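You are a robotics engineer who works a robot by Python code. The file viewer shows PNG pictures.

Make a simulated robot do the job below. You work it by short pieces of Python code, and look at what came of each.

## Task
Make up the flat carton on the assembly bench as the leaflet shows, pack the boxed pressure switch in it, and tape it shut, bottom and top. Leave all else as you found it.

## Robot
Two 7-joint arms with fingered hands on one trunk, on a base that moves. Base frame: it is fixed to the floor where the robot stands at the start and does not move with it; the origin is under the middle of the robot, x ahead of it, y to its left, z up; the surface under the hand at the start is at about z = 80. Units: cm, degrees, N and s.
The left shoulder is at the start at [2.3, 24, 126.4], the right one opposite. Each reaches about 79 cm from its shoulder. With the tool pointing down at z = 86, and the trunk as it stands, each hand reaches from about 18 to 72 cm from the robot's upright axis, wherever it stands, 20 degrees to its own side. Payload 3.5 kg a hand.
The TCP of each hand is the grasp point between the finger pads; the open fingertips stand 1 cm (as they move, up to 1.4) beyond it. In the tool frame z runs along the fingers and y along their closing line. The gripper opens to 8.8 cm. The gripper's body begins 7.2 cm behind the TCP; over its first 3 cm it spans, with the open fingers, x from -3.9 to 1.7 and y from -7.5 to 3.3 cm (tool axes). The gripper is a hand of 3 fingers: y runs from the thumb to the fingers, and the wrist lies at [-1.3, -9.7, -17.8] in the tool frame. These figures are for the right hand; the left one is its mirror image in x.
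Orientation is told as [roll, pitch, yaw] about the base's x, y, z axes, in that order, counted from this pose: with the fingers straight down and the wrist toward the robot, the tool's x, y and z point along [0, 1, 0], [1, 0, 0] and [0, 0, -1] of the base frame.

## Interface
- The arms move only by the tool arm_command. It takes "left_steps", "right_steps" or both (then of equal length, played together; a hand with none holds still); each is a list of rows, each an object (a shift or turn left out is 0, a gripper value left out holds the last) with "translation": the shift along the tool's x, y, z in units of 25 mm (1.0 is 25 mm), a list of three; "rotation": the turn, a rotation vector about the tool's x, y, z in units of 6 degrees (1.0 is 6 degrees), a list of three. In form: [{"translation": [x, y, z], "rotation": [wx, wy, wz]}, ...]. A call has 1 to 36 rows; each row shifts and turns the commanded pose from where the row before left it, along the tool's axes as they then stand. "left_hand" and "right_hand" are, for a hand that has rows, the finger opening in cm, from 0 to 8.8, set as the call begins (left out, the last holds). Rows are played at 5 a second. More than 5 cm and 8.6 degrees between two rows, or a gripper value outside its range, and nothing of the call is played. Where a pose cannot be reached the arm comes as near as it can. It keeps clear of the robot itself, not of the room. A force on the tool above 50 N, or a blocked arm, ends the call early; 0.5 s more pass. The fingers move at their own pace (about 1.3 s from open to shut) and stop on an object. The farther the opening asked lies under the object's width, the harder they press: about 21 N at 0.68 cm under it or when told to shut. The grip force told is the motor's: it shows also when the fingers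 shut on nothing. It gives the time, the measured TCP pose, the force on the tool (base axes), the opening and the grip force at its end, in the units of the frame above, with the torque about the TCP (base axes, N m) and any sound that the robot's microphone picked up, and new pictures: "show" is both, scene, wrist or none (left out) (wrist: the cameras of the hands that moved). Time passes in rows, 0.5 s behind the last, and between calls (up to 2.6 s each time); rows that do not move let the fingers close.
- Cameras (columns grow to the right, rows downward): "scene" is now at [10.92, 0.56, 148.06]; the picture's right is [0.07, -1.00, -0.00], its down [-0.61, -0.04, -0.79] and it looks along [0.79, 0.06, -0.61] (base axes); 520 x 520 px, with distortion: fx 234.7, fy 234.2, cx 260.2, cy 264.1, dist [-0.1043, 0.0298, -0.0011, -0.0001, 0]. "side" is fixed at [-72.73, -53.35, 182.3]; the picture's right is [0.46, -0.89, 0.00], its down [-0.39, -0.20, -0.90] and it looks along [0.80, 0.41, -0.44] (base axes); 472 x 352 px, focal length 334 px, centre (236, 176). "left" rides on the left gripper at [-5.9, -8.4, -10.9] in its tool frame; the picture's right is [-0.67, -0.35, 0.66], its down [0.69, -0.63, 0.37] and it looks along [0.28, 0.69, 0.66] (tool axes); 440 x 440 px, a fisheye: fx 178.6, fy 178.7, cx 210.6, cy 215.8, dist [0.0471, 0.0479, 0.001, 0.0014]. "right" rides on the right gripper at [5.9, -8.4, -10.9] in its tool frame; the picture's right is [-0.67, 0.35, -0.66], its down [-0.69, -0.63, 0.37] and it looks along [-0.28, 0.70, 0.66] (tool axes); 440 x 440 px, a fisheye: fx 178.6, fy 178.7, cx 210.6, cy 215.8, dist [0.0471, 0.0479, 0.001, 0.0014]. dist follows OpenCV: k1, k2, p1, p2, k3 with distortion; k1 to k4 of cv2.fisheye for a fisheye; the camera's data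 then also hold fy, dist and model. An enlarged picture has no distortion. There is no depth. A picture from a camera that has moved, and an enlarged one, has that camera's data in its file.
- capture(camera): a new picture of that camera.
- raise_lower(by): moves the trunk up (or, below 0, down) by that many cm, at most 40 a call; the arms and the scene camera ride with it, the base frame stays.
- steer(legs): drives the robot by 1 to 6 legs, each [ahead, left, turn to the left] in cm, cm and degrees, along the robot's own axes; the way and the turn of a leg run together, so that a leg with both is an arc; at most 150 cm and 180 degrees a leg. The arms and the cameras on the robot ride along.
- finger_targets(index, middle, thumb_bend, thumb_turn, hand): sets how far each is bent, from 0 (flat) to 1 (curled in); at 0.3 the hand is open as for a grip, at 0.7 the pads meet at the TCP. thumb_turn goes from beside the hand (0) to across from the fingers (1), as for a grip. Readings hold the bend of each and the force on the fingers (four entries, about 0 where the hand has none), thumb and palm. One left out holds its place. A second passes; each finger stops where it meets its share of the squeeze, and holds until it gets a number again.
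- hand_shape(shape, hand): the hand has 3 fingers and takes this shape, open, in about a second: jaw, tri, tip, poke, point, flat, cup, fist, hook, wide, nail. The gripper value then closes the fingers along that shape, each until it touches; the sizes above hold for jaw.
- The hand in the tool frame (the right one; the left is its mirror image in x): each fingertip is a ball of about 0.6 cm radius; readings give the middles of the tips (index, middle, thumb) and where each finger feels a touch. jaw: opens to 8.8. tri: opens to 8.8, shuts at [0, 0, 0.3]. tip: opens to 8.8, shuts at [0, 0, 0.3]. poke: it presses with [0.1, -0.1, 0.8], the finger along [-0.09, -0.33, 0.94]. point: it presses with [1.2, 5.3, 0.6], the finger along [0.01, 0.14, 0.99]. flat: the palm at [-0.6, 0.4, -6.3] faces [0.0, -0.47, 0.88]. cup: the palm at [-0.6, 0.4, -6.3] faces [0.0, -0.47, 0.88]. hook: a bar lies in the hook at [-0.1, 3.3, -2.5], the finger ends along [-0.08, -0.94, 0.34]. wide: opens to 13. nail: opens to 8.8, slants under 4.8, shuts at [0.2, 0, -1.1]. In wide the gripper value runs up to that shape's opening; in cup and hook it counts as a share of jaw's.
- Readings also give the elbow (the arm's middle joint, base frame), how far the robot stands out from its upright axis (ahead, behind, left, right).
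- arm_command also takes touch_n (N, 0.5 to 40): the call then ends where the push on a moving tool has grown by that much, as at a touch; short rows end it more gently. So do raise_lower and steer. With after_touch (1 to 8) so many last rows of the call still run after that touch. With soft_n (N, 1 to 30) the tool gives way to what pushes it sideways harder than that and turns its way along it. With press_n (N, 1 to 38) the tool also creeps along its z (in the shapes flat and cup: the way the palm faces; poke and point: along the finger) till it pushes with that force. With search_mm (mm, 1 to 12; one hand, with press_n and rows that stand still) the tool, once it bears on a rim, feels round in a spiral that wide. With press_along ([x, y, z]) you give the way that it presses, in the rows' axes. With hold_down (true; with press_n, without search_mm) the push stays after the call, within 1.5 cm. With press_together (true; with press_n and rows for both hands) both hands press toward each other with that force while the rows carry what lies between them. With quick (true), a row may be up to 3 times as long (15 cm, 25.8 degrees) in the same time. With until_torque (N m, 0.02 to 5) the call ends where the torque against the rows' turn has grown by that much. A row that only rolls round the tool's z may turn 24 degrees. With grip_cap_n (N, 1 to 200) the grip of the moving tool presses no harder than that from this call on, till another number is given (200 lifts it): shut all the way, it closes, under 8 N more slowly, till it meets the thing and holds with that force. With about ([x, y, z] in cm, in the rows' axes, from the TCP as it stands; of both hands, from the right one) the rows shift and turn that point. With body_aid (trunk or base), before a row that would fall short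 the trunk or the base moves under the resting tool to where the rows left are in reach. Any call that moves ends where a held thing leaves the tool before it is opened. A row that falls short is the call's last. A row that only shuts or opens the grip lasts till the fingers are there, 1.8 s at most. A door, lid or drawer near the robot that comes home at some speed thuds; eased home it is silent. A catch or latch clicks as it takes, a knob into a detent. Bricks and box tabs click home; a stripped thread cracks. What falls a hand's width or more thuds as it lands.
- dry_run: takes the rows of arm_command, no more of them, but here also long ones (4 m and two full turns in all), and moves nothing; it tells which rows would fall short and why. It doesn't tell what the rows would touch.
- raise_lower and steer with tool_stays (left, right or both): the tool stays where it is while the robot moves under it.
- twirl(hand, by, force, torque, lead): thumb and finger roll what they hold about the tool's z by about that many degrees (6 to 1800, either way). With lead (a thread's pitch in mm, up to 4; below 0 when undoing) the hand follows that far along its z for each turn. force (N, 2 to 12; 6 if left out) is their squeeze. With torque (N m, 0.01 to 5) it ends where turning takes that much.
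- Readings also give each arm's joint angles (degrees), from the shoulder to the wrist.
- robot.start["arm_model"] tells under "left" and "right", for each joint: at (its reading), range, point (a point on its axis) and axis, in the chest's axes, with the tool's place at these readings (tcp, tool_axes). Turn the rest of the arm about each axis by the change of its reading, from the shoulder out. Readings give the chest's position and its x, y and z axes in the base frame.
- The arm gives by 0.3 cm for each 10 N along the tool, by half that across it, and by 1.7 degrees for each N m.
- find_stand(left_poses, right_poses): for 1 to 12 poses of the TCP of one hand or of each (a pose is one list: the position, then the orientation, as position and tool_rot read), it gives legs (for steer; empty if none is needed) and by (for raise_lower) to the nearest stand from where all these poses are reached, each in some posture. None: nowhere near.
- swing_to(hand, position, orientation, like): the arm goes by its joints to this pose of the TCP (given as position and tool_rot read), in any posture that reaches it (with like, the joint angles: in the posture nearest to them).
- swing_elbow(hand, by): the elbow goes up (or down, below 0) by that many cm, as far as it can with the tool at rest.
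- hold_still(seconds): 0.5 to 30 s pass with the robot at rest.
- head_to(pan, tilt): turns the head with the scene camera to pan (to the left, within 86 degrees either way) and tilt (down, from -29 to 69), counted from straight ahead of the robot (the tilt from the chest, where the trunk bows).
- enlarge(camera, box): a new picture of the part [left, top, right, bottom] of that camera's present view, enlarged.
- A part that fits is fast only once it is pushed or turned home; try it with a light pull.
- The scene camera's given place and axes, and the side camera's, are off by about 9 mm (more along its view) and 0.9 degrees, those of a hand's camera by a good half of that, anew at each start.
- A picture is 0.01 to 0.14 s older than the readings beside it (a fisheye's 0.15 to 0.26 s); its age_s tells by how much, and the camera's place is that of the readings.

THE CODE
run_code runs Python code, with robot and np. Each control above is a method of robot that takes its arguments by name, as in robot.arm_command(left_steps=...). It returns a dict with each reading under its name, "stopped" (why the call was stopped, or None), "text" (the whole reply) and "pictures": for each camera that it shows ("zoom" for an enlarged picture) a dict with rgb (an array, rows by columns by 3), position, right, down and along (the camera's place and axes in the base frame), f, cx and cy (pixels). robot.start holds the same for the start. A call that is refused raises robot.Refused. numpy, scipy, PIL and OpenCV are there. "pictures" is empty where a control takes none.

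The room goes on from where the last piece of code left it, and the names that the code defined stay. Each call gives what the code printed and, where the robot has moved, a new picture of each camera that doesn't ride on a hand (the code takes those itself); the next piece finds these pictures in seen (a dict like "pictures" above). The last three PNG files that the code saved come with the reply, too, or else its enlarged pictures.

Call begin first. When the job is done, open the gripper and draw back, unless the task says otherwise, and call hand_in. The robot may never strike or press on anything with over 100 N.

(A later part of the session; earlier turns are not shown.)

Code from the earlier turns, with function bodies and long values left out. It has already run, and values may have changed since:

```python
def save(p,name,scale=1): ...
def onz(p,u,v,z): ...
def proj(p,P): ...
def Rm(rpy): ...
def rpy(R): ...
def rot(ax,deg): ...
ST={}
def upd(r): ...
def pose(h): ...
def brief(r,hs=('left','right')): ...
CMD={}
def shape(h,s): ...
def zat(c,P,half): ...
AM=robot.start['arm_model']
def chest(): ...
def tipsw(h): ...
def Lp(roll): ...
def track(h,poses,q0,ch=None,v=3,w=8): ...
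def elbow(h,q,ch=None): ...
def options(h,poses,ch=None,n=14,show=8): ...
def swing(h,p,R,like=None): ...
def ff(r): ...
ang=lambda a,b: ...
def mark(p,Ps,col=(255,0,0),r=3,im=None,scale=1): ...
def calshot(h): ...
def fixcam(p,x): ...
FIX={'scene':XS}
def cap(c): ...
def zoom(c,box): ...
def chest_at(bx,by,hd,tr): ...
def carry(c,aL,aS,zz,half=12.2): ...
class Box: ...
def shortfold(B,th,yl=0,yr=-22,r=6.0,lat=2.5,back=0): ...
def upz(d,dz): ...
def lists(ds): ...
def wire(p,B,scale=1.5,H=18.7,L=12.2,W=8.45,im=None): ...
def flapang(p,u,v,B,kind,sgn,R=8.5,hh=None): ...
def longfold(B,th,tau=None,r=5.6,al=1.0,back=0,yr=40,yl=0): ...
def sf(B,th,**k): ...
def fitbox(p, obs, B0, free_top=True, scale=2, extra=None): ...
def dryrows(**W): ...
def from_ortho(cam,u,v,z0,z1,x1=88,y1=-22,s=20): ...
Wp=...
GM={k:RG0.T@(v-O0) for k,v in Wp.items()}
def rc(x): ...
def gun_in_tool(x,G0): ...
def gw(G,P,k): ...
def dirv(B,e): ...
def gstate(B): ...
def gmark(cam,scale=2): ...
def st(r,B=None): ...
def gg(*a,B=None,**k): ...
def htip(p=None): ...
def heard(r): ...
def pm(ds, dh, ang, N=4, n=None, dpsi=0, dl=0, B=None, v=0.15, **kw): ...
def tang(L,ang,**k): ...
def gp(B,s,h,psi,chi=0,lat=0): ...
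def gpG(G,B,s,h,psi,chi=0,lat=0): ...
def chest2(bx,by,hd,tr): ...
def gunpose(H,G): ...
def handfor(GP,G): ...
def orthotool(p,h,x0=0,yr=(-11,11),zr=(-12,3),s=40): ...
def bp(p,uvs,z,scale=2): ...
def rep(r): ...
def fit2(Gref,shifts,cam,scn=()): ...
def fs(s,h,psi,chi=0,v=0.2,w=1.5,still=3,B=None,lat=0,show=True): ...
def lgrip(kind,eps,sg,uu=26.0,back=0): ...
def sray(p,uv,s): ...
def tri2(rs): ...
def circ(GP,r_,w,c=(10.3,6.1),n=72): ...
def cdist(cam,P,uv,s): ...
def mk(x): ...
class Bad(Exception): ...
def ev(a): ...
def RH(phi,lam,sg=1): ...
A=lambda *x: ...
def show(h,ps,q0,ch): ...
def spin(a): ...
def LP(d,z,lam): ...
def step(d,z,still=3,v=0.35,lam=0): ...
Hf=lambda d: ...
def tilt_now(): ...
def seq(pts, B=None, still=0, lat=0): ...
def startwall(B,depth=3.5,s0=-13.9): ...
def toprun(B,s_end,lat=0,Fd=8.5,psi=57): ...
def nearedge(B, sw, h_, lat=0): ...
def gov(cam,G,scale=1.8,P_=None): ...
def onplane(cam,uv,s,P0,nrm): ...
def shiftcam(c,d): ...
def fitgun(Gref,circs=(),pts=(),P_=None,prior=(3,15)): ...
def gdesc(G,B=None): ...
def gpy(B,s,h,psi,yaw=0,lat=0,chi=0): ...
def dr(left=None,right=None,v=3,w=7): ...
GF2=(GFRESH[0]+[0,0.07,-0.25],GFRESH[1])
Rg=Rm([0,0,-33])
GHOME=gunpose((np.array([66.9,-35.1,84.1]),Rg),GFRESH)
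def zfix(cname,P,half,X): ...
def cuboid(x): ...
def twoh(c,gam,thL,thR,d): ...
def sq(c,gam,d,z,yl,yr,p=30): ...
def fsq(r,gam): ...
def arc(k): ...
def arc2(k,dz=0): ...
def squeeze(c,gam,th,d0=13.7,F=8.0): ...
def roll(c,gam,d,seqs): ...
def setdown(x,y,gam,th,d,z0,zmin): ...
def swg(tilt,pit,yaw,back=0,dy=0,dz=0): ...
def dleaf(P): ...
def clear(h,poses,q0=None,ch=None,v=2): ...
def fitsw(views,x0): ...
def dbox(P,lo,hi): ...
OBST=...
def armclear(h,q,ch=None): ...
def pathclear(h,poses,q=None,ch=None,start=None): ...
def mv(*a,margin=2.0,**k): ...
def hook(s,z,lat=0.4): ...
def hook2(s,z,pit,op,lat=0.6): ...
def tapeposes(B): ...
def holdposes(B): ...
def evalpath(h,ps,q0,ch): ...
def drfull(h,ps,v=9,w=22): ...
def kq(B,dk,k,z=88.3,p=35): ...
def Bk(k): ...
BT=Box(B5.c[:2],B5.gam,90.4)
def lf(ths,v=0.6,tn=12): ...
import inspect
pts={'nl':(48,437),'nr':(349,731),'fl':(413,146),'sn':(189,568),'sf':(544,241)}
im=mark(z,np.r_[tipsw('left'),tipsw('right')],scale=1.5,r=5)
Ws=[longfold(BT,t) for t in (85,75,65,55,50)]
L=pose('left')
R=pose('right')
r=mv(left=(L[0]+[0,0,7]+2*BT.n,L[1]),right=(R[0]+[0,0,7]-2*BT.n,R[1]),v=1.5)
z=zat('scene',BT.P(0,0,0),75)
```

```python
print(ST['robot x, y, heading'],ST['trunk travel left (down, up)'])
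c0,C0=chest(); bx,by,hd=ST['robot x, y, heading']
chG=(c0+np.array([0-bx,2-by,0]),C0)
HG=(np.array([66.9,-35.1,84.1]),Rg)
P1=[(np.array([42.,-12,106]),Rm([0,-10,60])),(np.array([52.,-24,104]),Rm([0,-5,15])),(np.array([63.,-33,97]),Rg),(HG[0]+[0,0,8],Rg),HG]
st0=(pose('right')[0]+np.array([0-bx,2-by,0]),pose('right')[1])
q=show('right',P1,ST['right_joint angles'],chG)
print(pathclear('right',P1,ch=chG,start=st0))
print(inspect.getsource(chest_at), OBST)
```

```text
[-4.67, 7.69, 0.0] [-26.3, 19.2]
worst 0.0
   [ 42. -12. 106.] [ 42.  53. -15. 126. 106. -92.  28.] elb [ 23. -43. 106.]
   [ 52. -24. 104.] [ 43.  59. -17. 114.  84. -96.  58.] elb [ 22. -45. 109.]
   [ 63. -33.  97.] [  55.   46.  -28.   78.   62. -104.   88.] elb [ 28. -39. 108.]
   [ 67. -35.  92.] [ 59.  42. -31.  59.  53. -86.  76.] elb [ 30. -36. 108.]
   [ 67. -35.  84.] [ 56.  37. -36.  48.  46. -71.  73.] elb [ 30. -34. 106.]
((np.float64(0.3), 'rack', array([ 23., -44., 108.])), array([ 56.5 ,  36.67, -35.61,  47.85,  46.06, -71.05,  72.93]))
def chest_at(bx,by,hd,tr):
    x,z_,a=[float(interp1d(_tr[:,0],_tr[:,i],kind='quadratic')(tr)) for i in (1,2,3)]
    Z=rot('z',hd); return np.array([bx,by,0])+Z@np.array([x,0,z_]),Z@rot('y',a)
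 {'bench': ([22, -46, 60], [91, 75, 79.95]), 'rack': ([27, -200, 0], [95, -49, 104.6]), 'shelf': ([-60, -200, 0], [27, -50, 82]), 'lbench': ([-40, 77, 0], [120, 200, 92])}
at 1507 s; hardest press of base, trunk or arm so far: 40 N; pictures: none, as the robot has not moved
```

```python
L=pose('left')
r=mv(left=(np.array([33.,20,104]),L[1]),v=3)
P1=[(np.array([42.,-8,104]),Rm([0,-10,55])),(np.array([51.,-19,102]),Rm([0,-5,10])),(np.array([58.,-26.5,99]),Rg)]
print(pathclear('right',P1)); print(dr(right=P1))
r=mv(right=P1,v=3,w=7); brief(r); print(np.round(r['right_joint angles']))
```

```text
Traceback (most recent call last):
  File "code294", line 2, in <module>
    r=mv(left=(np.array([33.,20,104]),L[1]),v=3)
  File "code252", line 28, in mv
    return _mv0(*a,**k)
  File "code154", line 8, in mv
    if 'every row' not in d['text']: raise Bad('dry run: '+d['text'][:400])
                                     ^^^^^^^^^^^^^^^^^^^^^^^^^^^^^^^^^^^^^^
Bad: dry run: left hand would fall short: row 5, 6 (row 5: joint 5 at its end (1 is at the shoulder); short by 1.8 cm and 1.0 degrees; another posture of the arm reaches the last pose; with body_aid the robot looks for a place from which the rows are in reach)
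left fingertips at the last pose, as now bent (base frame): [[33.2, 20.6, 103.8], [34.2, 19.8, 103.9], [32.7, 19.2, 104.7]]
at 1510 s; hardest press of base, trunk or arm so far: 40 N; pictures: scene, side
```

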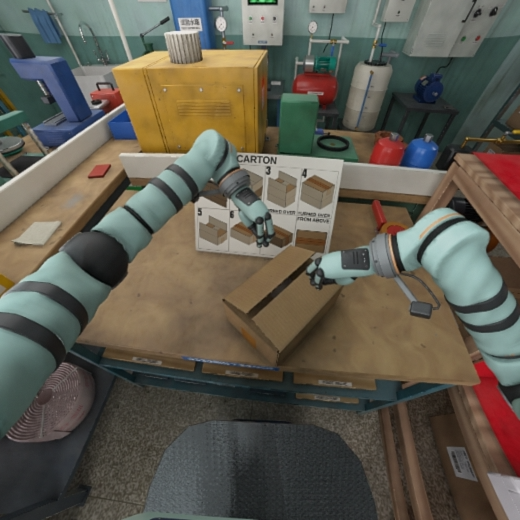

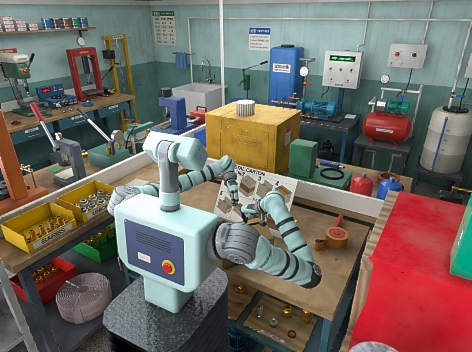

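```python
print(AM['left']['range'])
Lp=(np.array([33.,22,104]),Rm([5,-15,-100]))
print(dr(left=Lp))
r=mv(left=Lp,v=3); brief(r,['left']); print(np.round(r['left_joint angles']))
c0,C0=chest(); bx,by,hd=ST['robot x, y, heading']
chT=(c0+np.array([-11-bx,7.6-by,0]),C0)
H=holdposes(BT)
show('left',[(H[0][0]+[0,0,8],H[0][1]),H[0],(H[0][0]+[0,0,2],H[0][1]),(H[1][0]+[0,0,2],H[1][1]),H[1]],ST['left_joint angles'],chT)
```

```text
[[-66.0, 170.0], [-23.0, 147.0], [-147.0, 147.0], [2.0, 144.0], [-164.0, 164.0], [-164.0, 164.0], [-172.0, 172.0]]
every row is in reach
L [ 32.95  22.09 104.15] [  5.  -14.8 -99.9] F [ 0.7 -0.8  0.7] M [ 0.01 -0.01 -0.01] w 0.0 g 21.3 elb [ 17.  53. 105.]
[ 38.  54. -15. 119. 136. -96. -16.]
worst 0.0
   [35.  8. 99.] [  53.   25.  -28.   95.  119. -106.  -50.] elb [ 18.  39. 102.]
   [35.  8. 91.] [  45.   21.  -28.   90.  111. -103.  -61.] elb [15. 38. 98.]
   [35.  8. 93.] [  47.   22.  -28.   92.  113. -104.  -58.] elb [16. 38. 99.]
   [41. 10. 93.] [ 53.  22. -24.  71. 116. -95. -35.] elb [ 18.  37. 102.]
   [41. 10. 91.] [ 51.  21. -24.  68. 115. -94. -38.] elb [ 18.  37. 101.]
at 1514 s; hardest press of base, trunk or arm so far: 40 N; pictures: scene, side
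```

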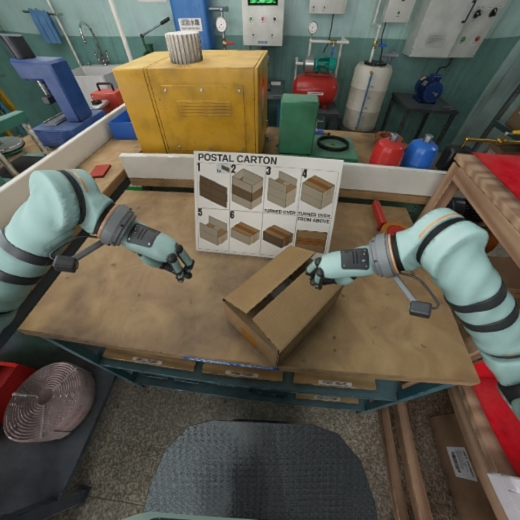

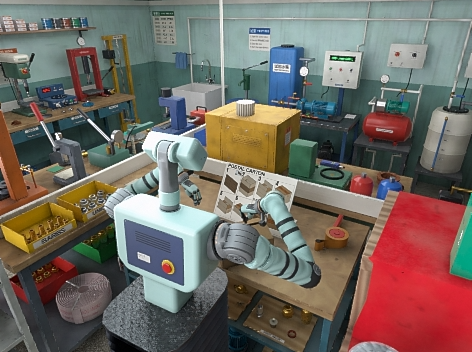

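```python
P1=[(np.array([42.,-8,104]),Rm([0,-10,55])),(np.array([51.,-19,102]),Rm([0,-5,10])),(np.array([58.,-26.5,99]),Rg)]
print(pathclear('right',P1)); print(dr(right=P1))
r=mv(right=P1,v=3,w=7); brief(r); print(np.round(r['right_joint angles']))
```

```text
((np.float64(7.6), 'rack', array([ 19., -37., 107.])), array([  55.68,   44.95,  -24.66,   79.42,   62.95, -109.42,   89.38]))
every row is in reach
L [ 32.97  22.05 104.13] [   4.8  -14.8 -100.1] F [ 0.2 -0.3  0.1] M [ 0.    0.01 -0.02] w 0.0 g 20.5 elb [ 17.  53. 105.]
R [ 58.14 -26.5   98.85] [ -0.4   0.4 -33. ] F [-0.1  1.2 -0.2] M [-0.03 -0.01  0.  ] w 0.0 g 21.1 elb [ 24. -33. 108.]
[  56.   45.  -25.   80.   64. -110.   90.]
at 1521 s; hardest press of base, trunk or arm so far: 40 N; pictures: scene, side
```

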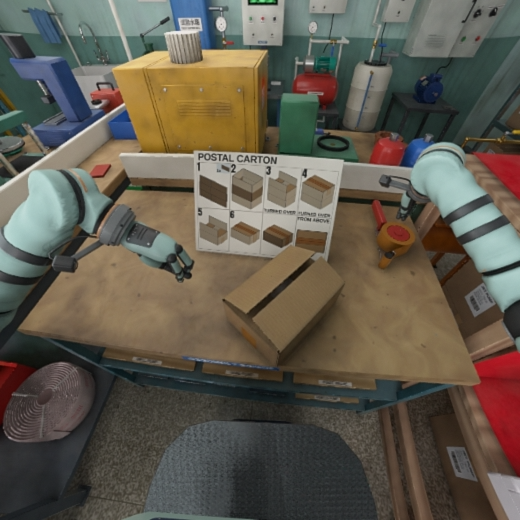

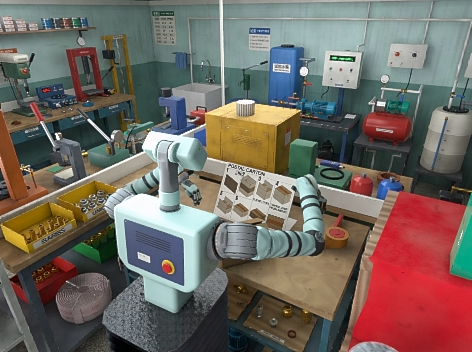

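```python
zl=zoom('scene',[188,130,348,290]); save(zl,'a.png',2)
bx,by,hd=ST['robot x, y, heading']
r=upd(robot.steer(legs=[[0-bx,2.7-by,0]])); CMD.clear(); brief(r); print(r['robot x, y, heading'])
r=shape('right','wide'); rep(r)
print(armclear('right',ST['right_joint angles']))
```

```text
L [ 37.73  16.9  104.06] [   5.   -14.7 -100.1] F [ 0.6  0.1 -0.5] M [ 0.01 -0.02 -0.02] w 0.0 g 20.8 elb [ 21.  48. 105.]
R [ 62.88 -31.71  98.76] [ -0.4   0.2 -32.8] F [ 0.6 -0.3  0.8] M [ 0.01  0.01 -0.01] w 0.0 g 20.9 elb [ 28. -38. 108.]
[-0.29, 2.39, 0.3]
w 12.29 [0.0, 0.0, 0.0, 0.0, 0.0, 0.0] tips [[0.69, 6.44, -0.89], [-0.98, 6.56, -0.75], [-0.08, -6.26, -0.68]] touch None F [-0.2, 0.2, 0.3] [62.72, -31.51, 98.79]
(np.float64(5.1490106104442965), 'rack')
at 1526 s; hardest press of base, trunk or arm so far: 40 N; pictures: scene, side, a.png
```

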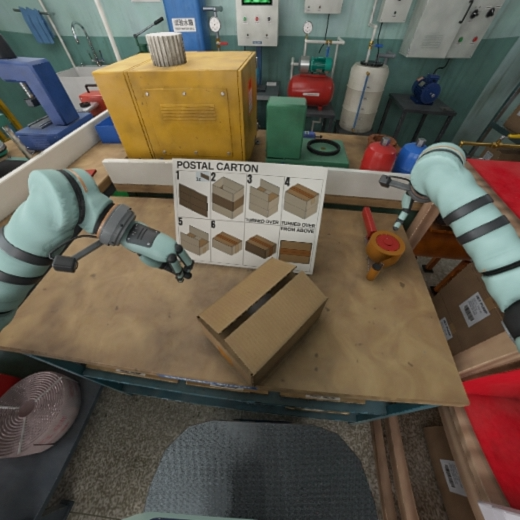

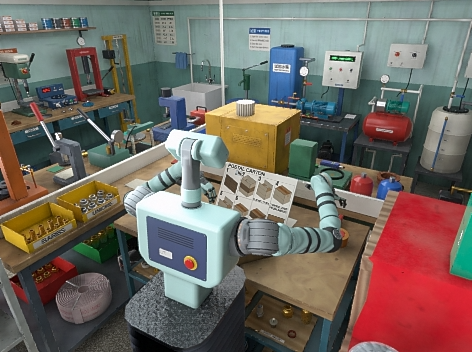

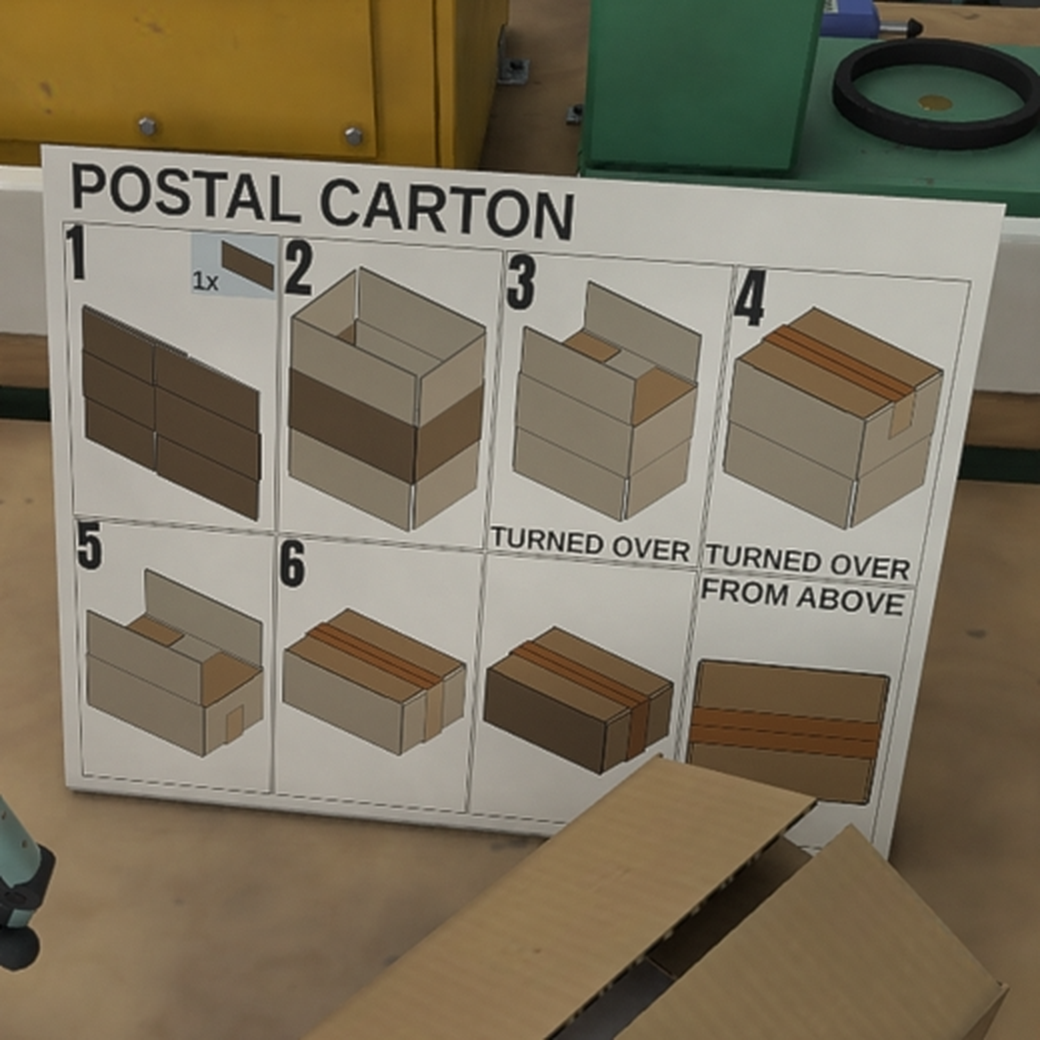

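```python
r=mv(right=(HG[0]+[0,0,8],Rg),right_hand=13.0,v=1.5,still=1); brief(r,['right']); rep(r)
pr=cap('right'); 
im=mark(pr,list(Wp.values()),scale=1.8,r=5,col=(0,0,255)); im=mark(pr,circ(GHOME,5.35,-2.45,n=36),scale=1.8,r=2,col=(0,255,0),im=im); im.save('a.png')
z=zat('scene',Wp['hub'],45); im=mark(z,list(Wp.values()),scale=1.5,r=5,col=(0,0,255)); im=mark(z,tipsw('right'),scale=1.5,r=5,im=im); im.save('b.png')
print(gunpose(HG,GF2), GHOME, np.round(gw(GF2,HG,'knob'),2))
```

```text
R [ 67.09 -35.06  92.26] [ -0.2   0.2 -32.8] F [ 0.2 -0.1 -0.5] M [0.02 0.   0.02] w 12.94 g 0.0 elb [ 30. -36. 108.]
w 12.94 [0.0, 0.0, 0.0, 0.1, 0.0, 0.0] tips [[0.41, 7.09, -1.19], [-0.95, 7.06, -1.06], [0.0, -7.12, -1.3]] touch None F [0.2, -0.1, -0.5] [67.09, -35.06, 92.26]
(array([ 56.76, -28.81,  83.11]), array([[ 1.  , -0.03, -0.01],
       [-0.03, -1.  , -0.  ],
       [-0.01,  0.  , -1.  ]])) (array([ 56.7 , -28.77,  82.86]), array([[ 1.  , -0.03, -0.01],
       [-0.03, -1.  , -0.  ],
       [-0.01,  0.  , -1.  ]])) [ 67.04 -35.28  86.02]
at 1532 s; hardest press of base, trunk or arm so far: 40 N; pictures: scene, side, a.png, b.png
```

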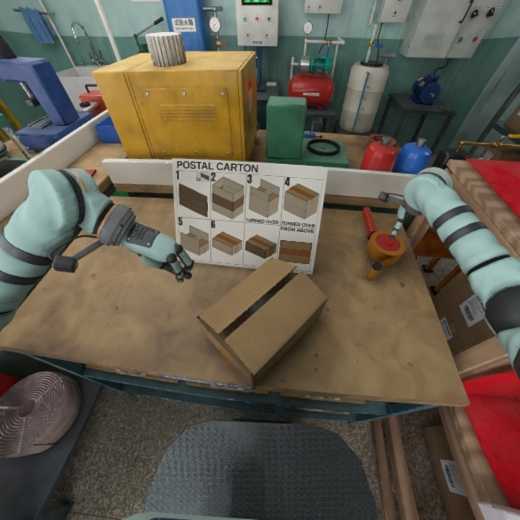

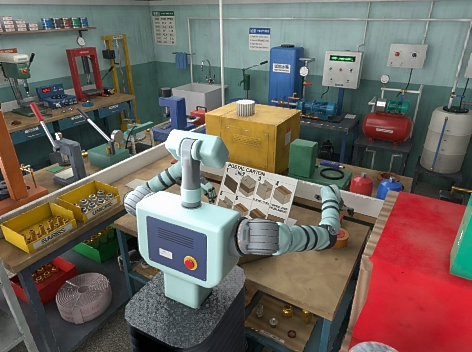

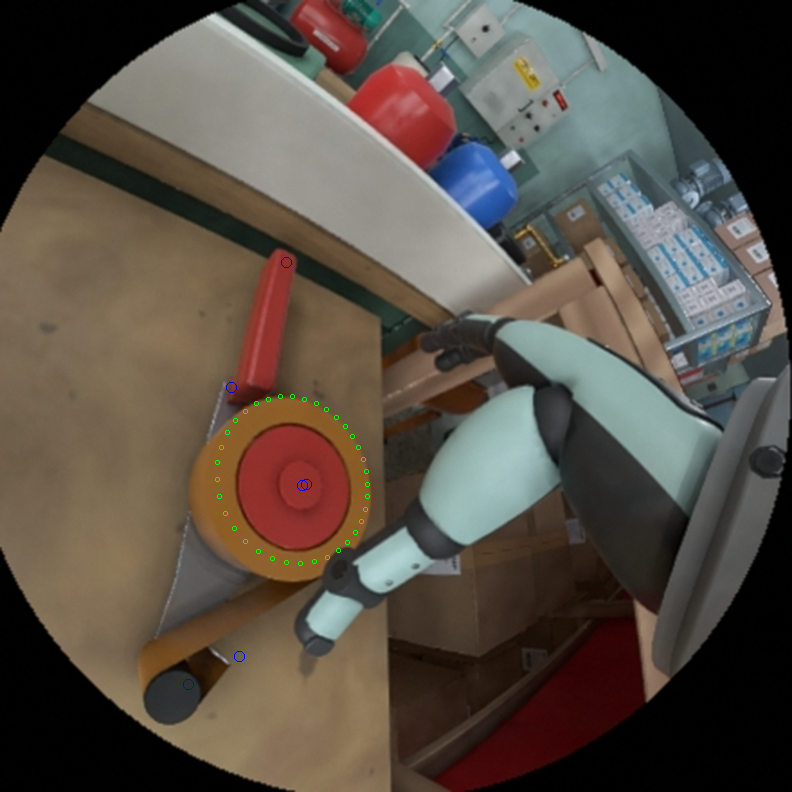

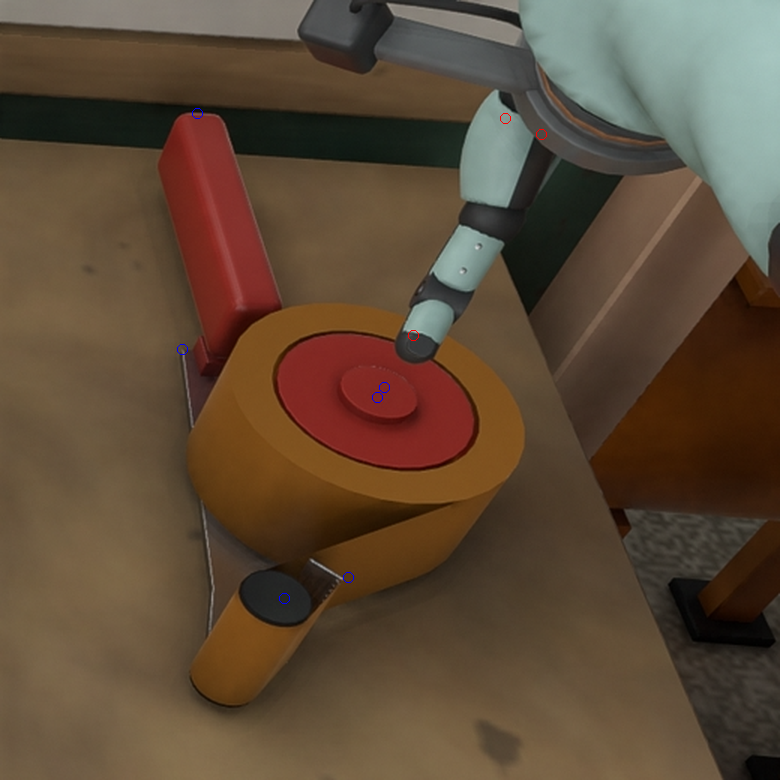

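```python
P_=pose('right'); G0=(P_[1].T@(GHOME[0]-P_[0]),P_[1].T@GHOME[1])
Gf=fitgun(G0,pts=[(pr,'roller',np.array([173,696]),1.8,3),(pr,'knob',np.array([301,485]),1.8,2),(pr,'btip',np.array([229,664]),1.8,4),(pr,'plate',np.array([224,381]),1.8,4),(pr,'hend',np.array([283,254]),1.8,5),
   (z,'roller',np.array([275,597]),1.5,8),(z,'knob',np.array([379,391]),1.5,8),(z,'plate',np.array([183,350]),1.5,8)],prior=(3,3))
GPn=gunpose(P_,Gf); print(GPn, np.round(gw(Gf,P_,'knob'),2)); print(handfor(GPn,GF2)[0],rpy(handfor(GPn,GF2)[1]))
print('GF2 in hand cam', [np.round((proj(pr,gw(GF2,P_,k))[0]+.5)*1.8-.5) for k in('knob','hend','roller')], list(FIX))
gov(pr,Gf).save('a.png')
```

```text
dx [ 0.22 -1.25 -0.58 -0.13  0.92  0.24] res [ 0.5 -0.4  0.   0.6 -0.   0.3  0.4  0.9  0.1  0.5 -0.5 -0.2 -0.6 -1.1 -1.1 -0.8]
(array([ 55.77, -27.92,  83.45]), array([[ 1.  , -0.03,  0.01],
       [-0.03, -1.  , -0.  ],
       [ 0.01,  0.  , -1.  ]])) [ 65.98 -34.42  86.54]
[ 65.87 -34.24  84.62] [  0.37  -0.86 -33.24]
GF2 in hand cam [array([403., 433.]), array([342., 189.]), array([256., 758.])] ['scene']
at 1532 s; hardest press of base, trunk or arm so far: 40 N; pictures: a.png
```

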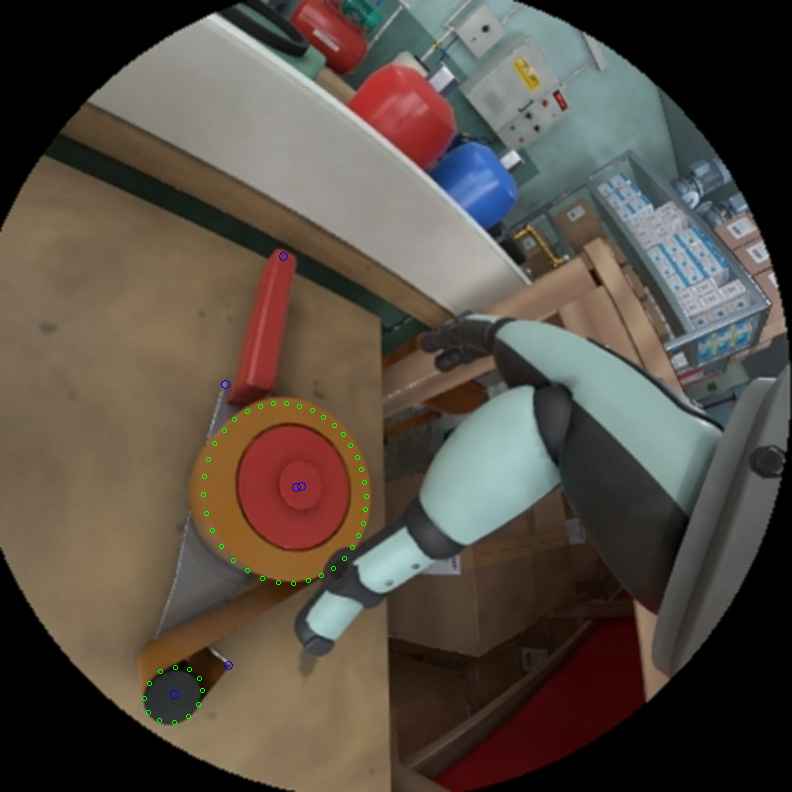

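```python
HGn=np.array([66.1,-34.55,84.1])
r=mv(right=[(HGn+[0,0,6],Rg),(HGn,Rg)],v=0.8,touch_n=3,still=1); brief(r,['right']); rep(r)
pr=cap('right'); gov(pr,GF2).save('a.png')
z=zat('scene',Wp['hub'],45); im=mark(z,list(Wp.values()),scale=1.5,r=5,col=(0,0,255)); im=mark(z,tipsw('right'),scale=1.5,r=5,im=im); im.save('b.png')
```

```text
R [ 65.99 -34.69  83.92] [  0.   -0.3 -33.3] F [ 0.5 -0.9 -0.3] M [ 0.01  0.01 -0.02] w 12.94 g 0.0 elb [ 29. -35. 105.]
w 12.94 [0.0, 0.1, 0.0, 0.0, 0.1, 0.1] tips [[0.41, 7.09, -1.19], [-0.95, 7.06, -1.06], [0.0, -7.12, -1.3]] touch None F [0.5, -0.9, -0.3] [65.99, -34.69, 83.92]
at 1540 s; hardest press of base, trunk or arm so far: 40 N; pictures: scene, side, a.png, b.png
```

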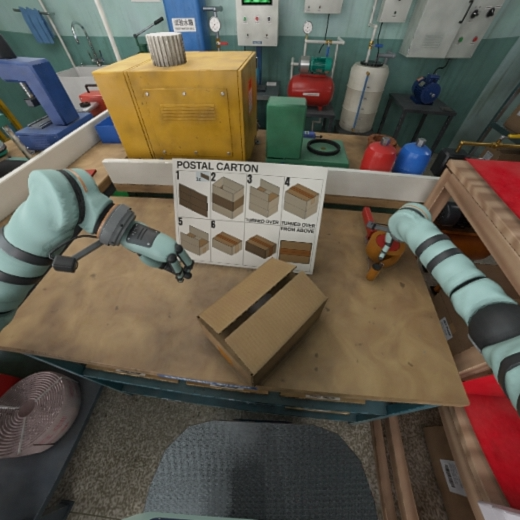

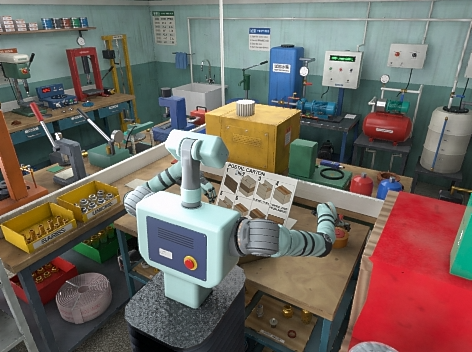

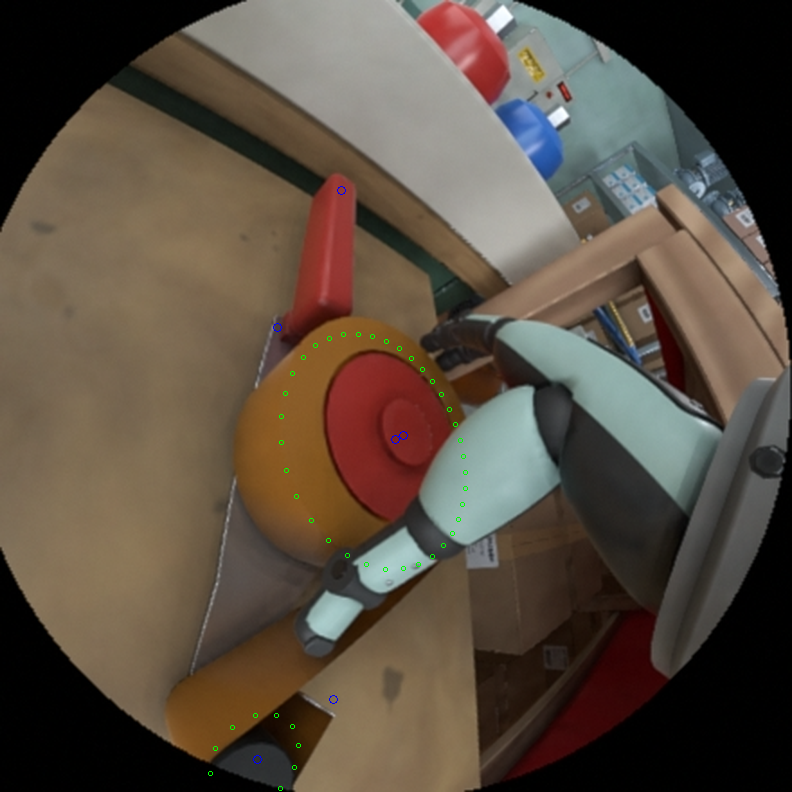

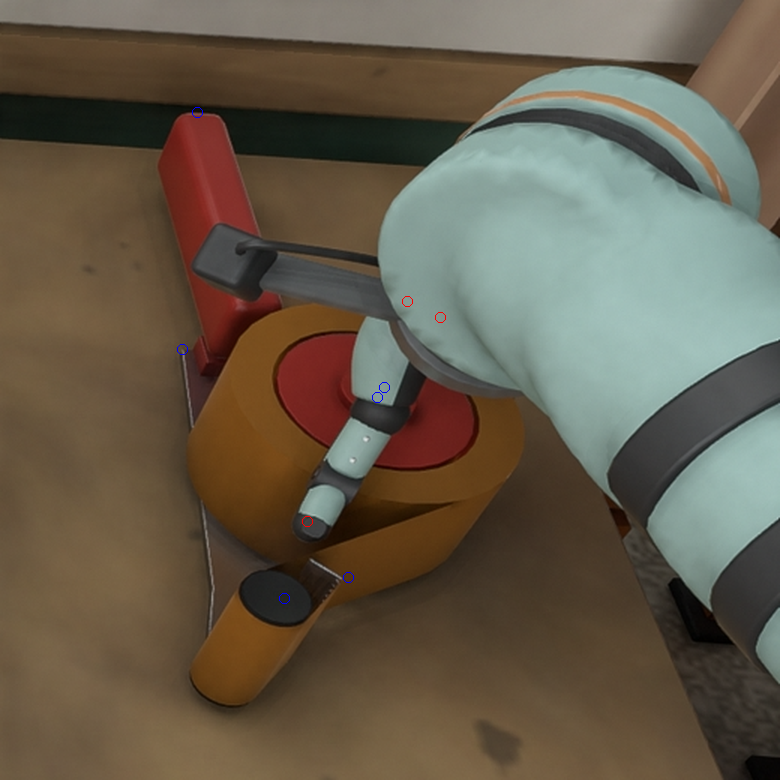

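```python
HGn=np.array([66.1,-34.55,84.2])+0.3*Rg[:,1]
r=mv(right=(HGn,Rg),v=0.5,right_hand=11.6,still=4); rep(r)
r=upd(robot.arm_command(right_steps=[{}]*8,right_hand=0)); rep(r)
pr=cap('right'); gov(pr,GF2).save('a.png'); print(np.round(r['right_joint angles']))
```

```text
w 11.45 [3.1, 0.0, 0.0, 0.0, 2.2, 0.1] tips [[0.45, 6.03, -0.55], [-0.91, 6.05, -0.45], [0.06, -5.82, -0.34]] touch [[0.37, 5.56, -1.02], None, [-0.04, -5.16, -0.96]] F [0.8, -0.4, 1.2] [66.48, -34.68, 84.45]
w 10.49 [12.7, 7.7, 0.1, 0.1, 18.3, 0.0] tips [[0.59, 5.94, -0.41], [-0.94, 5.76, -0.13], [-0.07, -5.57, -0.14]] touch [[0.47, 5.55, -0.88], [-0.86, 5.39, -0.13], [-0.05, -5.09, -0.9]] F [1.4, -0.2, 2.6] [66.48, -34.69, 84.49]
[ 54.  37. -32.  52.  45. -74.  73.]
at 1547 s; hardest press of base, trunk or arm so far: 40 N; pictures: scene, side, a.png
```

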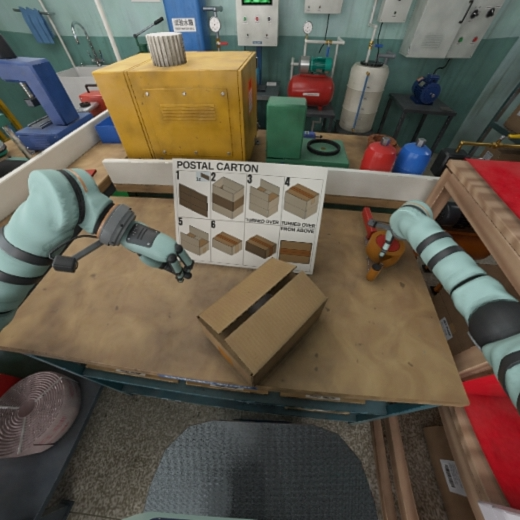

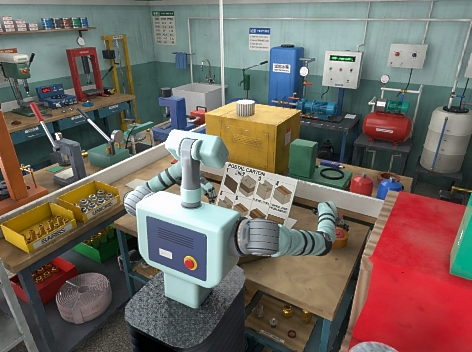

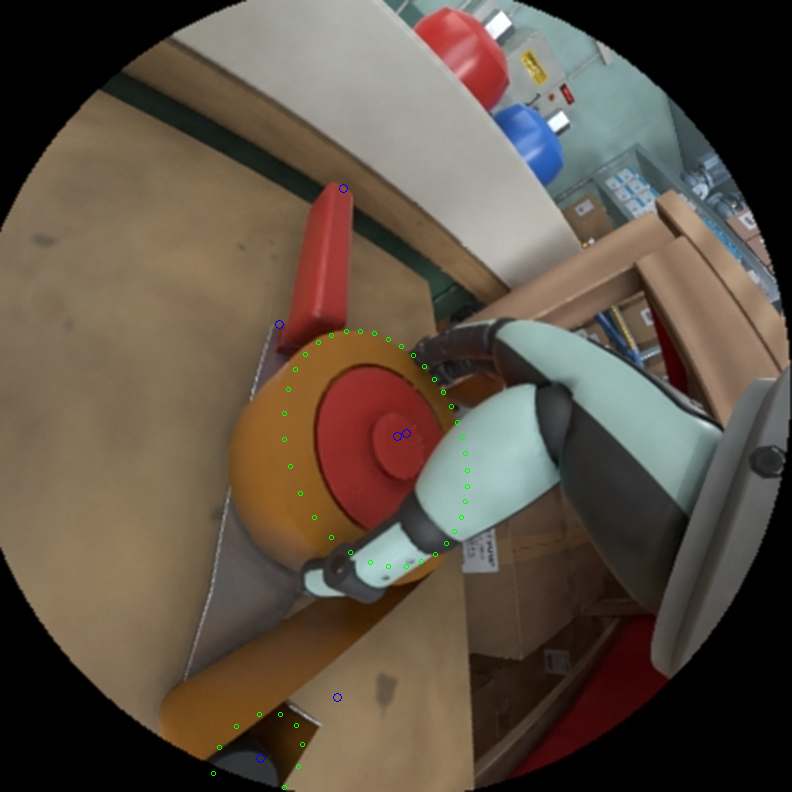

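```python
r=upd(robot.arm_command(right_steps=[{}]*4,right_hand=12.0)); rep(r)
dz=r['right_position'][2]-84.0
r=upd(robot.arm_command(right_steps=[{'translation':[0,0,dz/2.5]},{},{}],right_hand=11.6)); rep(r)
r=upd(robot.arm_command(right_steps=[{}]*8,right_hand=0)); rep(r); CMD.clear()
pr=cap('right'); gov(pr,GF2).save('a.png')
UP=[(np.array([65.,-34.3,90]),Rg),(np.array([63.,-34,93]),Rg),(np.array([56.,-31,103]),Rm([0,-10,6])),(np.array([54.,-25,111]),Rm([0,-45,44])),(np.array([47.,-17,117]),Rm([0,-70,46]))]
print(pathclear('right',UP)); print(drfull('right',UP))
show('right',UP,ST['right_joint angles'],chest())
TP=tapeposes(BT); print([ (np.round(p,1).tolist(),np.round(rpy(R)).tolist()) for p,R in TP])
for H_ in UP: print(np.round([gw(GF2,H_,k) for k in('roller','hend','plate')]).tolist())
```

```text
w 11.98 [0.0, 0.1, 0.0, 0.0, 0.0, 0.1] tips [[0.51, 6.6, -0.8], [-0.94, 6.62, -0.73], [0.04, -6.63, -0.72]] touch None F [-0.8, 0.0, -0.5] [66.42, -34.62, 84.38]
w 11.83 [0.6, 0.0, 0.0, 0.1, 1.9, 0.0] tips [[0.52, 6.24, -0.6], [-0.83, 6.25, -0.6], [0.07, -6.19, -0.61]] touch [[0.38, 5.57, -1.35], None, [-0.18, -5.19, -1.28]] F [-1.3, 1.1, 1.0] [66.29, -34.69, 83.99]
w 10.77 [12.7, 4.7, 0.1, 0.0, 15.8, 0.0] tips [[0.62, 5.92, -0.47], [-0.93, 5.79, -0.19], [-0.01, -5.65, -0.39]] touch [[0.48, 5.5, -1.18], [-0.87, 5.44, -0.2], [-0.1, -5.09, -1.27]] F [1.1, -0.4, 3.0] [66.34, -34.73, 84.1]
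((np.float64(0.9), 'rack', array([ 22., -44., 107.])), array([ 17.31,  34.69,  11.24, 125.77, 100.48, -40.07, -19.95]))
(9, 'every row is in reach')
worst 0.0
   [ 65. -34.  90.] [ 53.  41. -28.  64.  51. -87.  78.] elb [ 28. -36. 106.]
   [ 63. -34.  93.] [ 51.  44. -25.  74.  55. -97.  83.] elb [ 27. -38. 106.]
   [ 56. -31. 103.] [ 38.  62. -14. 105.  76. -83.  50.] elb [ 20. -46. 109.]
   [ 54. -25. 111.] [ 26.  52.   7. 104. 110. -56. -16.] elb [ 16. -44. 103.]
   [ 47. -17. 117.] [ 17.  35.  11. 126. 101. -40. -20.] elb [ 13. -39.  95.]
[([52.5, -10.2, 105.3], [93.0, -83.0, -46.0]), ([50.8, -8.6, 98.6], [92.0, -78.0, -45.0]), ([48.7, -6.6, 103.5], [-122.0, -89.0, 169.0]), ([42.4, -0.7, 103.5], [-103.0, -88.0, 151.0]), ([35.0, 6.0, 103.5], [-103.0, -88.0, 151.0]), ([29.9, 10.7, 103.5], [-96.0, -86.0, 144.0]), ([25.6, 15.7, 100.1], [-91.0, -65.0, 130.0]), ([26.1, 15.3, 96.0], [-91.0, -64.0, 130.0]), ([27.9, 13.1, 97.1], [-92.0, -79.0, 131.0]), ([25.1, 15.2, 104.2], [-92.0, -81.0, 140.0])]
[[55.0, -28.0, 92.0], [83.0, -32.0, 91.0], [73.0, -31.0, 86.0]]
[[53.0, -28.0, 95.0], [81.0, -32.0, 94.0], [71.0, -30.0, 89.0]]
[[44.0, -32.0, 103.0], [69.0, -18.0, 106.0], [61.0, -23.0, 100.0]]
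[[47.0, -32.0, 104.0], [53.0, -10.0, 122.0], [53.0, -15.0, 112.0]]
[[43.0, -21.0, 106.0], [41.0, -6.0, 131.0], [45.0, -8.0, 120.0]]
at 1555 s; hardest press of base, trunk or arm so far: 40 N; pictures: scene, side, a.png
```

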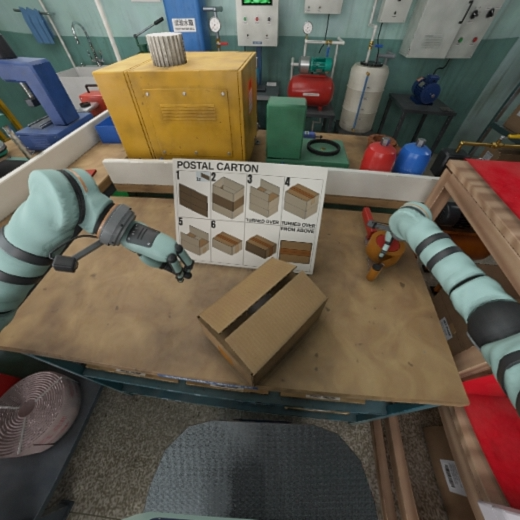

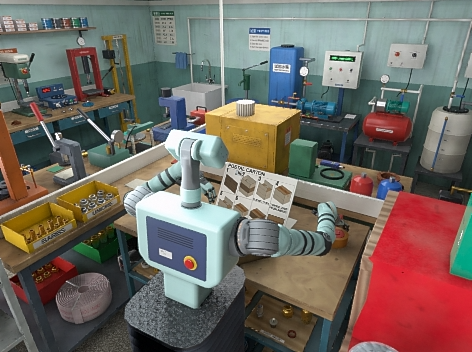

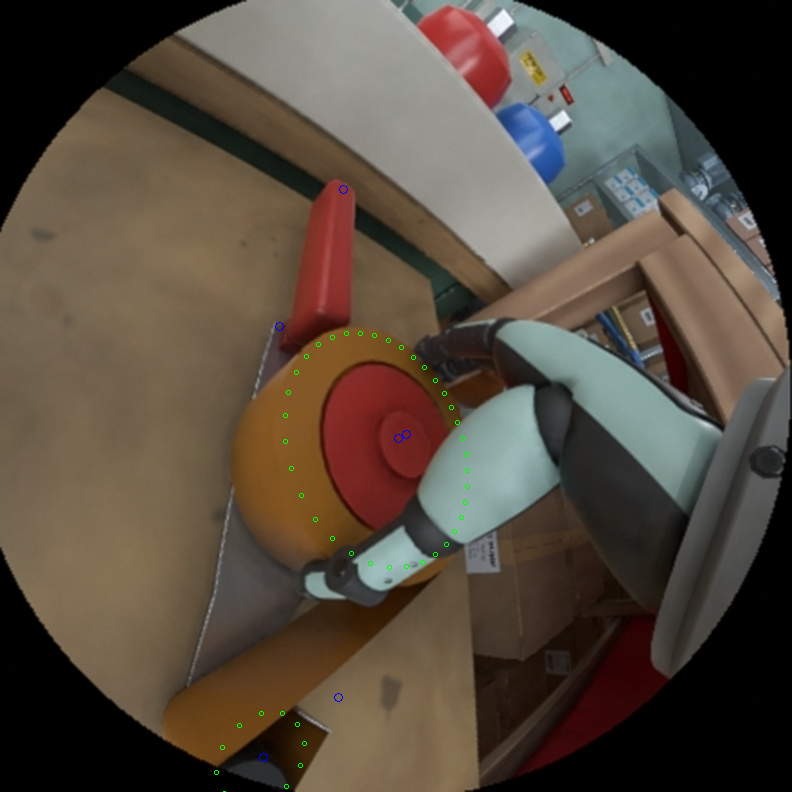

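```python
GT=GF2
r=mv(right=UP,v=3,w=8,margin=0.0,still=1); brief(r,['right']); rep(r); print(np.round(r['right_joint angles']), r.get('hardest press of base, trunk or arm so far'))
print([l for l in r['text'].split('\n') if 'leant' in l])
pr=cap('right'); gov(pr,GF2).save('a.png')
```

```text
R [ 47.39 -16.92 117.05] [  1.  -69.7  44.9] F [-0.4 -0.1 -4.7] M [-0.09  0.03  0.02] w 10.46 g 21.0 elb [ 13. -39.  95.]
  > right_touch: [[0.42, 5.45, -0.9], [-0.87, 5.26, -0.09], [0.08, -5.25, -1.11]]
w 10.46 [12.9, 6.9, 0.0, 0.0, 22.9, 0.0] tips [[0.51, 5.72, -0.29], [-0.93, 5.57, -0.05], [-0.01, -5.65, -0.39]] touch [[0.42, 5.45, -0.9], [-0.87, 5.26, -0.09], [0.08, -5.25, -1.11]] F [-0.4, -0.1, -4.7] [47.39, -16.92, 117.05]
[ 18.  35.  11. 126.  99. -40. -18.] 40 N
[]
at 1563 s; hardest press of base, trunk or arm so far: 40 N; pictures: scene, side, a.png
```

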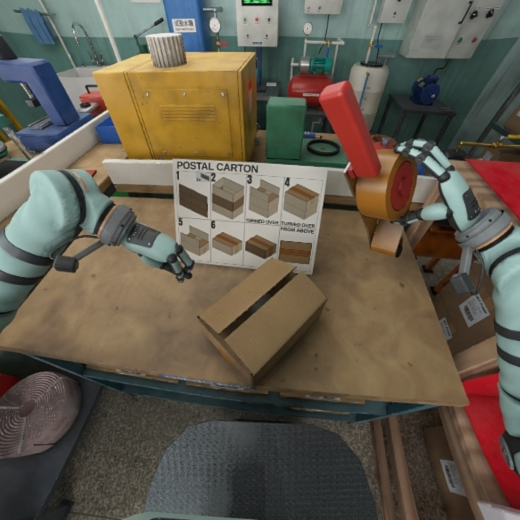

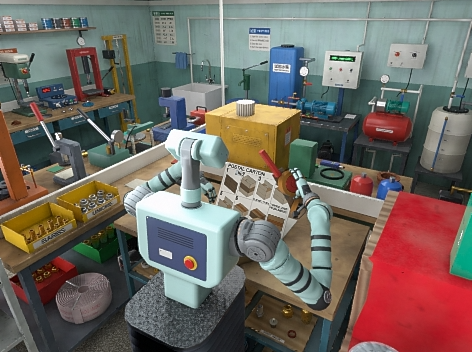

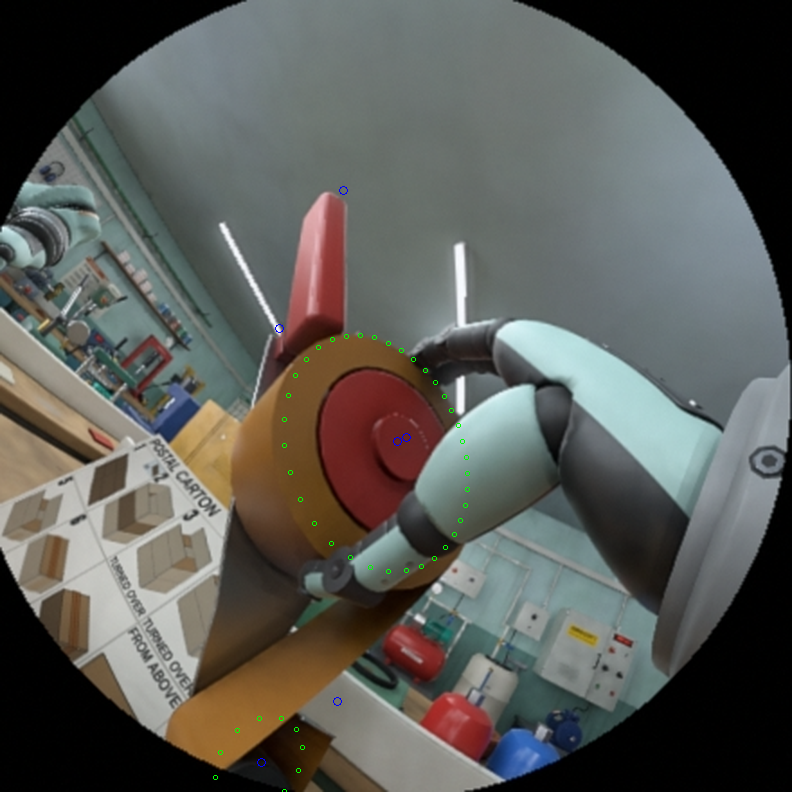

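```python
bx,by,hd=ST['robot x, y, heading']
d=rot('z',-hd)@np.array([-11-bx,7.6-by,0])
r=upd(robot.steer(legs=[[float(d[0]),float(d[1]),-hd]])); CMD.clear(); brief(r); print(r['robot x, y, heading'],r['trunk travel left (down, up)'])
T0=gpy(BT,-17,12,66,0); print(T0[0],rpy(T0[1]), np.round([gw(GF2,T0,k) for k in('roller','hend','plate')]).tolist())
print(pathclear('right',[T0]+tapeposes(BT))); print(drfull('right',[T0]+tapeposes(BT)))
show('right',[T0]+tapeposes(BT),ST['right_joint angles'],chest())
```

```text
L [ 26.89  22.12 104.28] [   5.1  -14.8 -100.4] F [ 0.7 -0.2 -0.3] M [-0.03  0.    0.03] w 0.0 g 21.6 elb [ 11.  53. 106.]
R [ 36.29 -11.95 117.1 ] [  0.6 -69.7  44.9] F [ 0.1 -0.8 -4.1] M [-0.05  0.02  0.04] w 10.52 g 20.7 elb [  2. -34.  95.]
  > right_touch: [[0.5, 5.4, -0.86], [-0.84, 5.26, -0.07], [0.03, -5.15, -1.25]]
[-10.91, 7.56, -0.2] [-26.4, 19.1]
[ 52.55 -10.16 114.26] [ 93.39 -82.63 -45.86] [[51.0, -10.0, 102.0], [45.0, -4.0, 130.0], [50.0, -3.0, 120.0]]
((np.float64(3.8), 'bench', array([ 10., -15.,  93.])), array([ -10.82,  -16.16,  -24.72,  113.83,  121.55,  -51.  , -107.27]))
(14, 'every row is in reach')
worst 0.0
   [ 53. -10. 114.] [ 41.   9.  18.  78. 135. -53. -70.] elb [ 13. -19.  96.]
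   [ 53. -10. 105.] [ 39.   5.  22.  65. 144. -67. -80.] elb [ 12. -18.  95.]
   [51. -9. 99.] [ 35.   1.  24.  60. 147. -72. -84.] elb [ 10. -16.  93.]
   [ 49.  -7. 104.] [ 33.   1.  20.  73. 142. -71. -85.] elb [  9. -16.  93.]
   [ 42.  -1. 104.] [ 21.  -8.  13.  90. 134. -66. -85.] elb [  3. -12.  90.]
   [ 35.   6. 104.] [  6. -19.   2. 104. 125. -63. -87.] elb [-4. -6. 90.]
   [ 30.  11. 103.] [ -4. -20. -11. 110. 123. -59. -96.] elb [-9. -5. 90.]
   [ 26.  16. 100.] [ -13.  -20.  -21.  109.  120.  -61. -123.] elb [-13.  -5.  91.]
   [26. 15. 96.] [ -11.  -19.  -17.  101.  127.  -67. -128.] elb [-12.  -5.  91.]
   [28. 13. 97.] [ -11.  -20.  -15.  100.  134.  -62. -122.] elb [-12.  -5.  91.]
   [ 25.  15. 104.] [ -11.  -16.  -25.  114.  122.  -51. -107.] elb [-12.  -7.  90.]
at 1567 s; hardest press of base, trunk or arm so far: 40 N; pictures: scene, side
```

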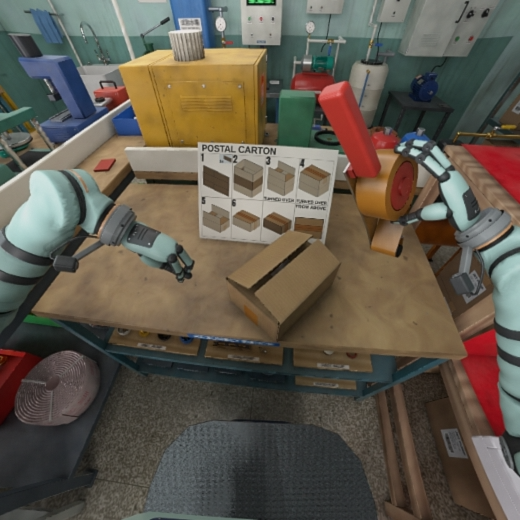

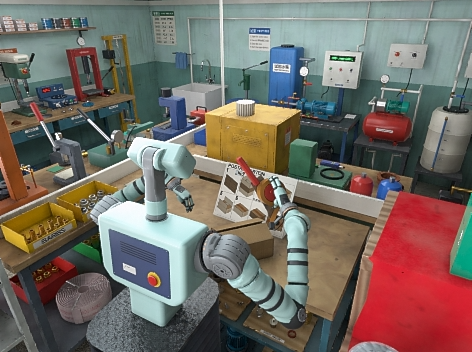

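```python
H=holdposes(BT)
r=mv(left=[(H[0][0]+[-1,3,11],H[0][1]),(H[0][0]+[0,0,6],H[0][1])],left_hand=6.0,v=2.5,still=3); brief(r,['left'])
print(np.round([BT.loc(x) for x in tipsw('left')],2))
z=zat('scene',BT.P(0,0,0),65); im=wire(z,BT,1.5,H=10.4,L=12.15,W=8.55); im=mark(z,tipsw('left'),scale=1.5,r=4,col=(0,0,255),im=im); im.save('a.png')
```

```text
L [34.87  7.63 96.78] [  27.9   -2.9 -133.7] F [0.4 0.5 0.7] M [ 0.   -0.03 -0.01] w 5.87 g 0.2 elb [ 18.  38. 101.]
  > right_touch: [[0.42, 5.36, -0.94], [-0.92, 5.27, -0.15], [-0.06, -5.2, -1.17]]
[[ 7.08 -3.68  6.03]
 [ 5.84 -3.6   6.75]
 [ 6.66  3.73  5.91]]
at 1572 s; hardest press of base, trunk or arm so far: 40 N; pictures: scene, side, a.png
```

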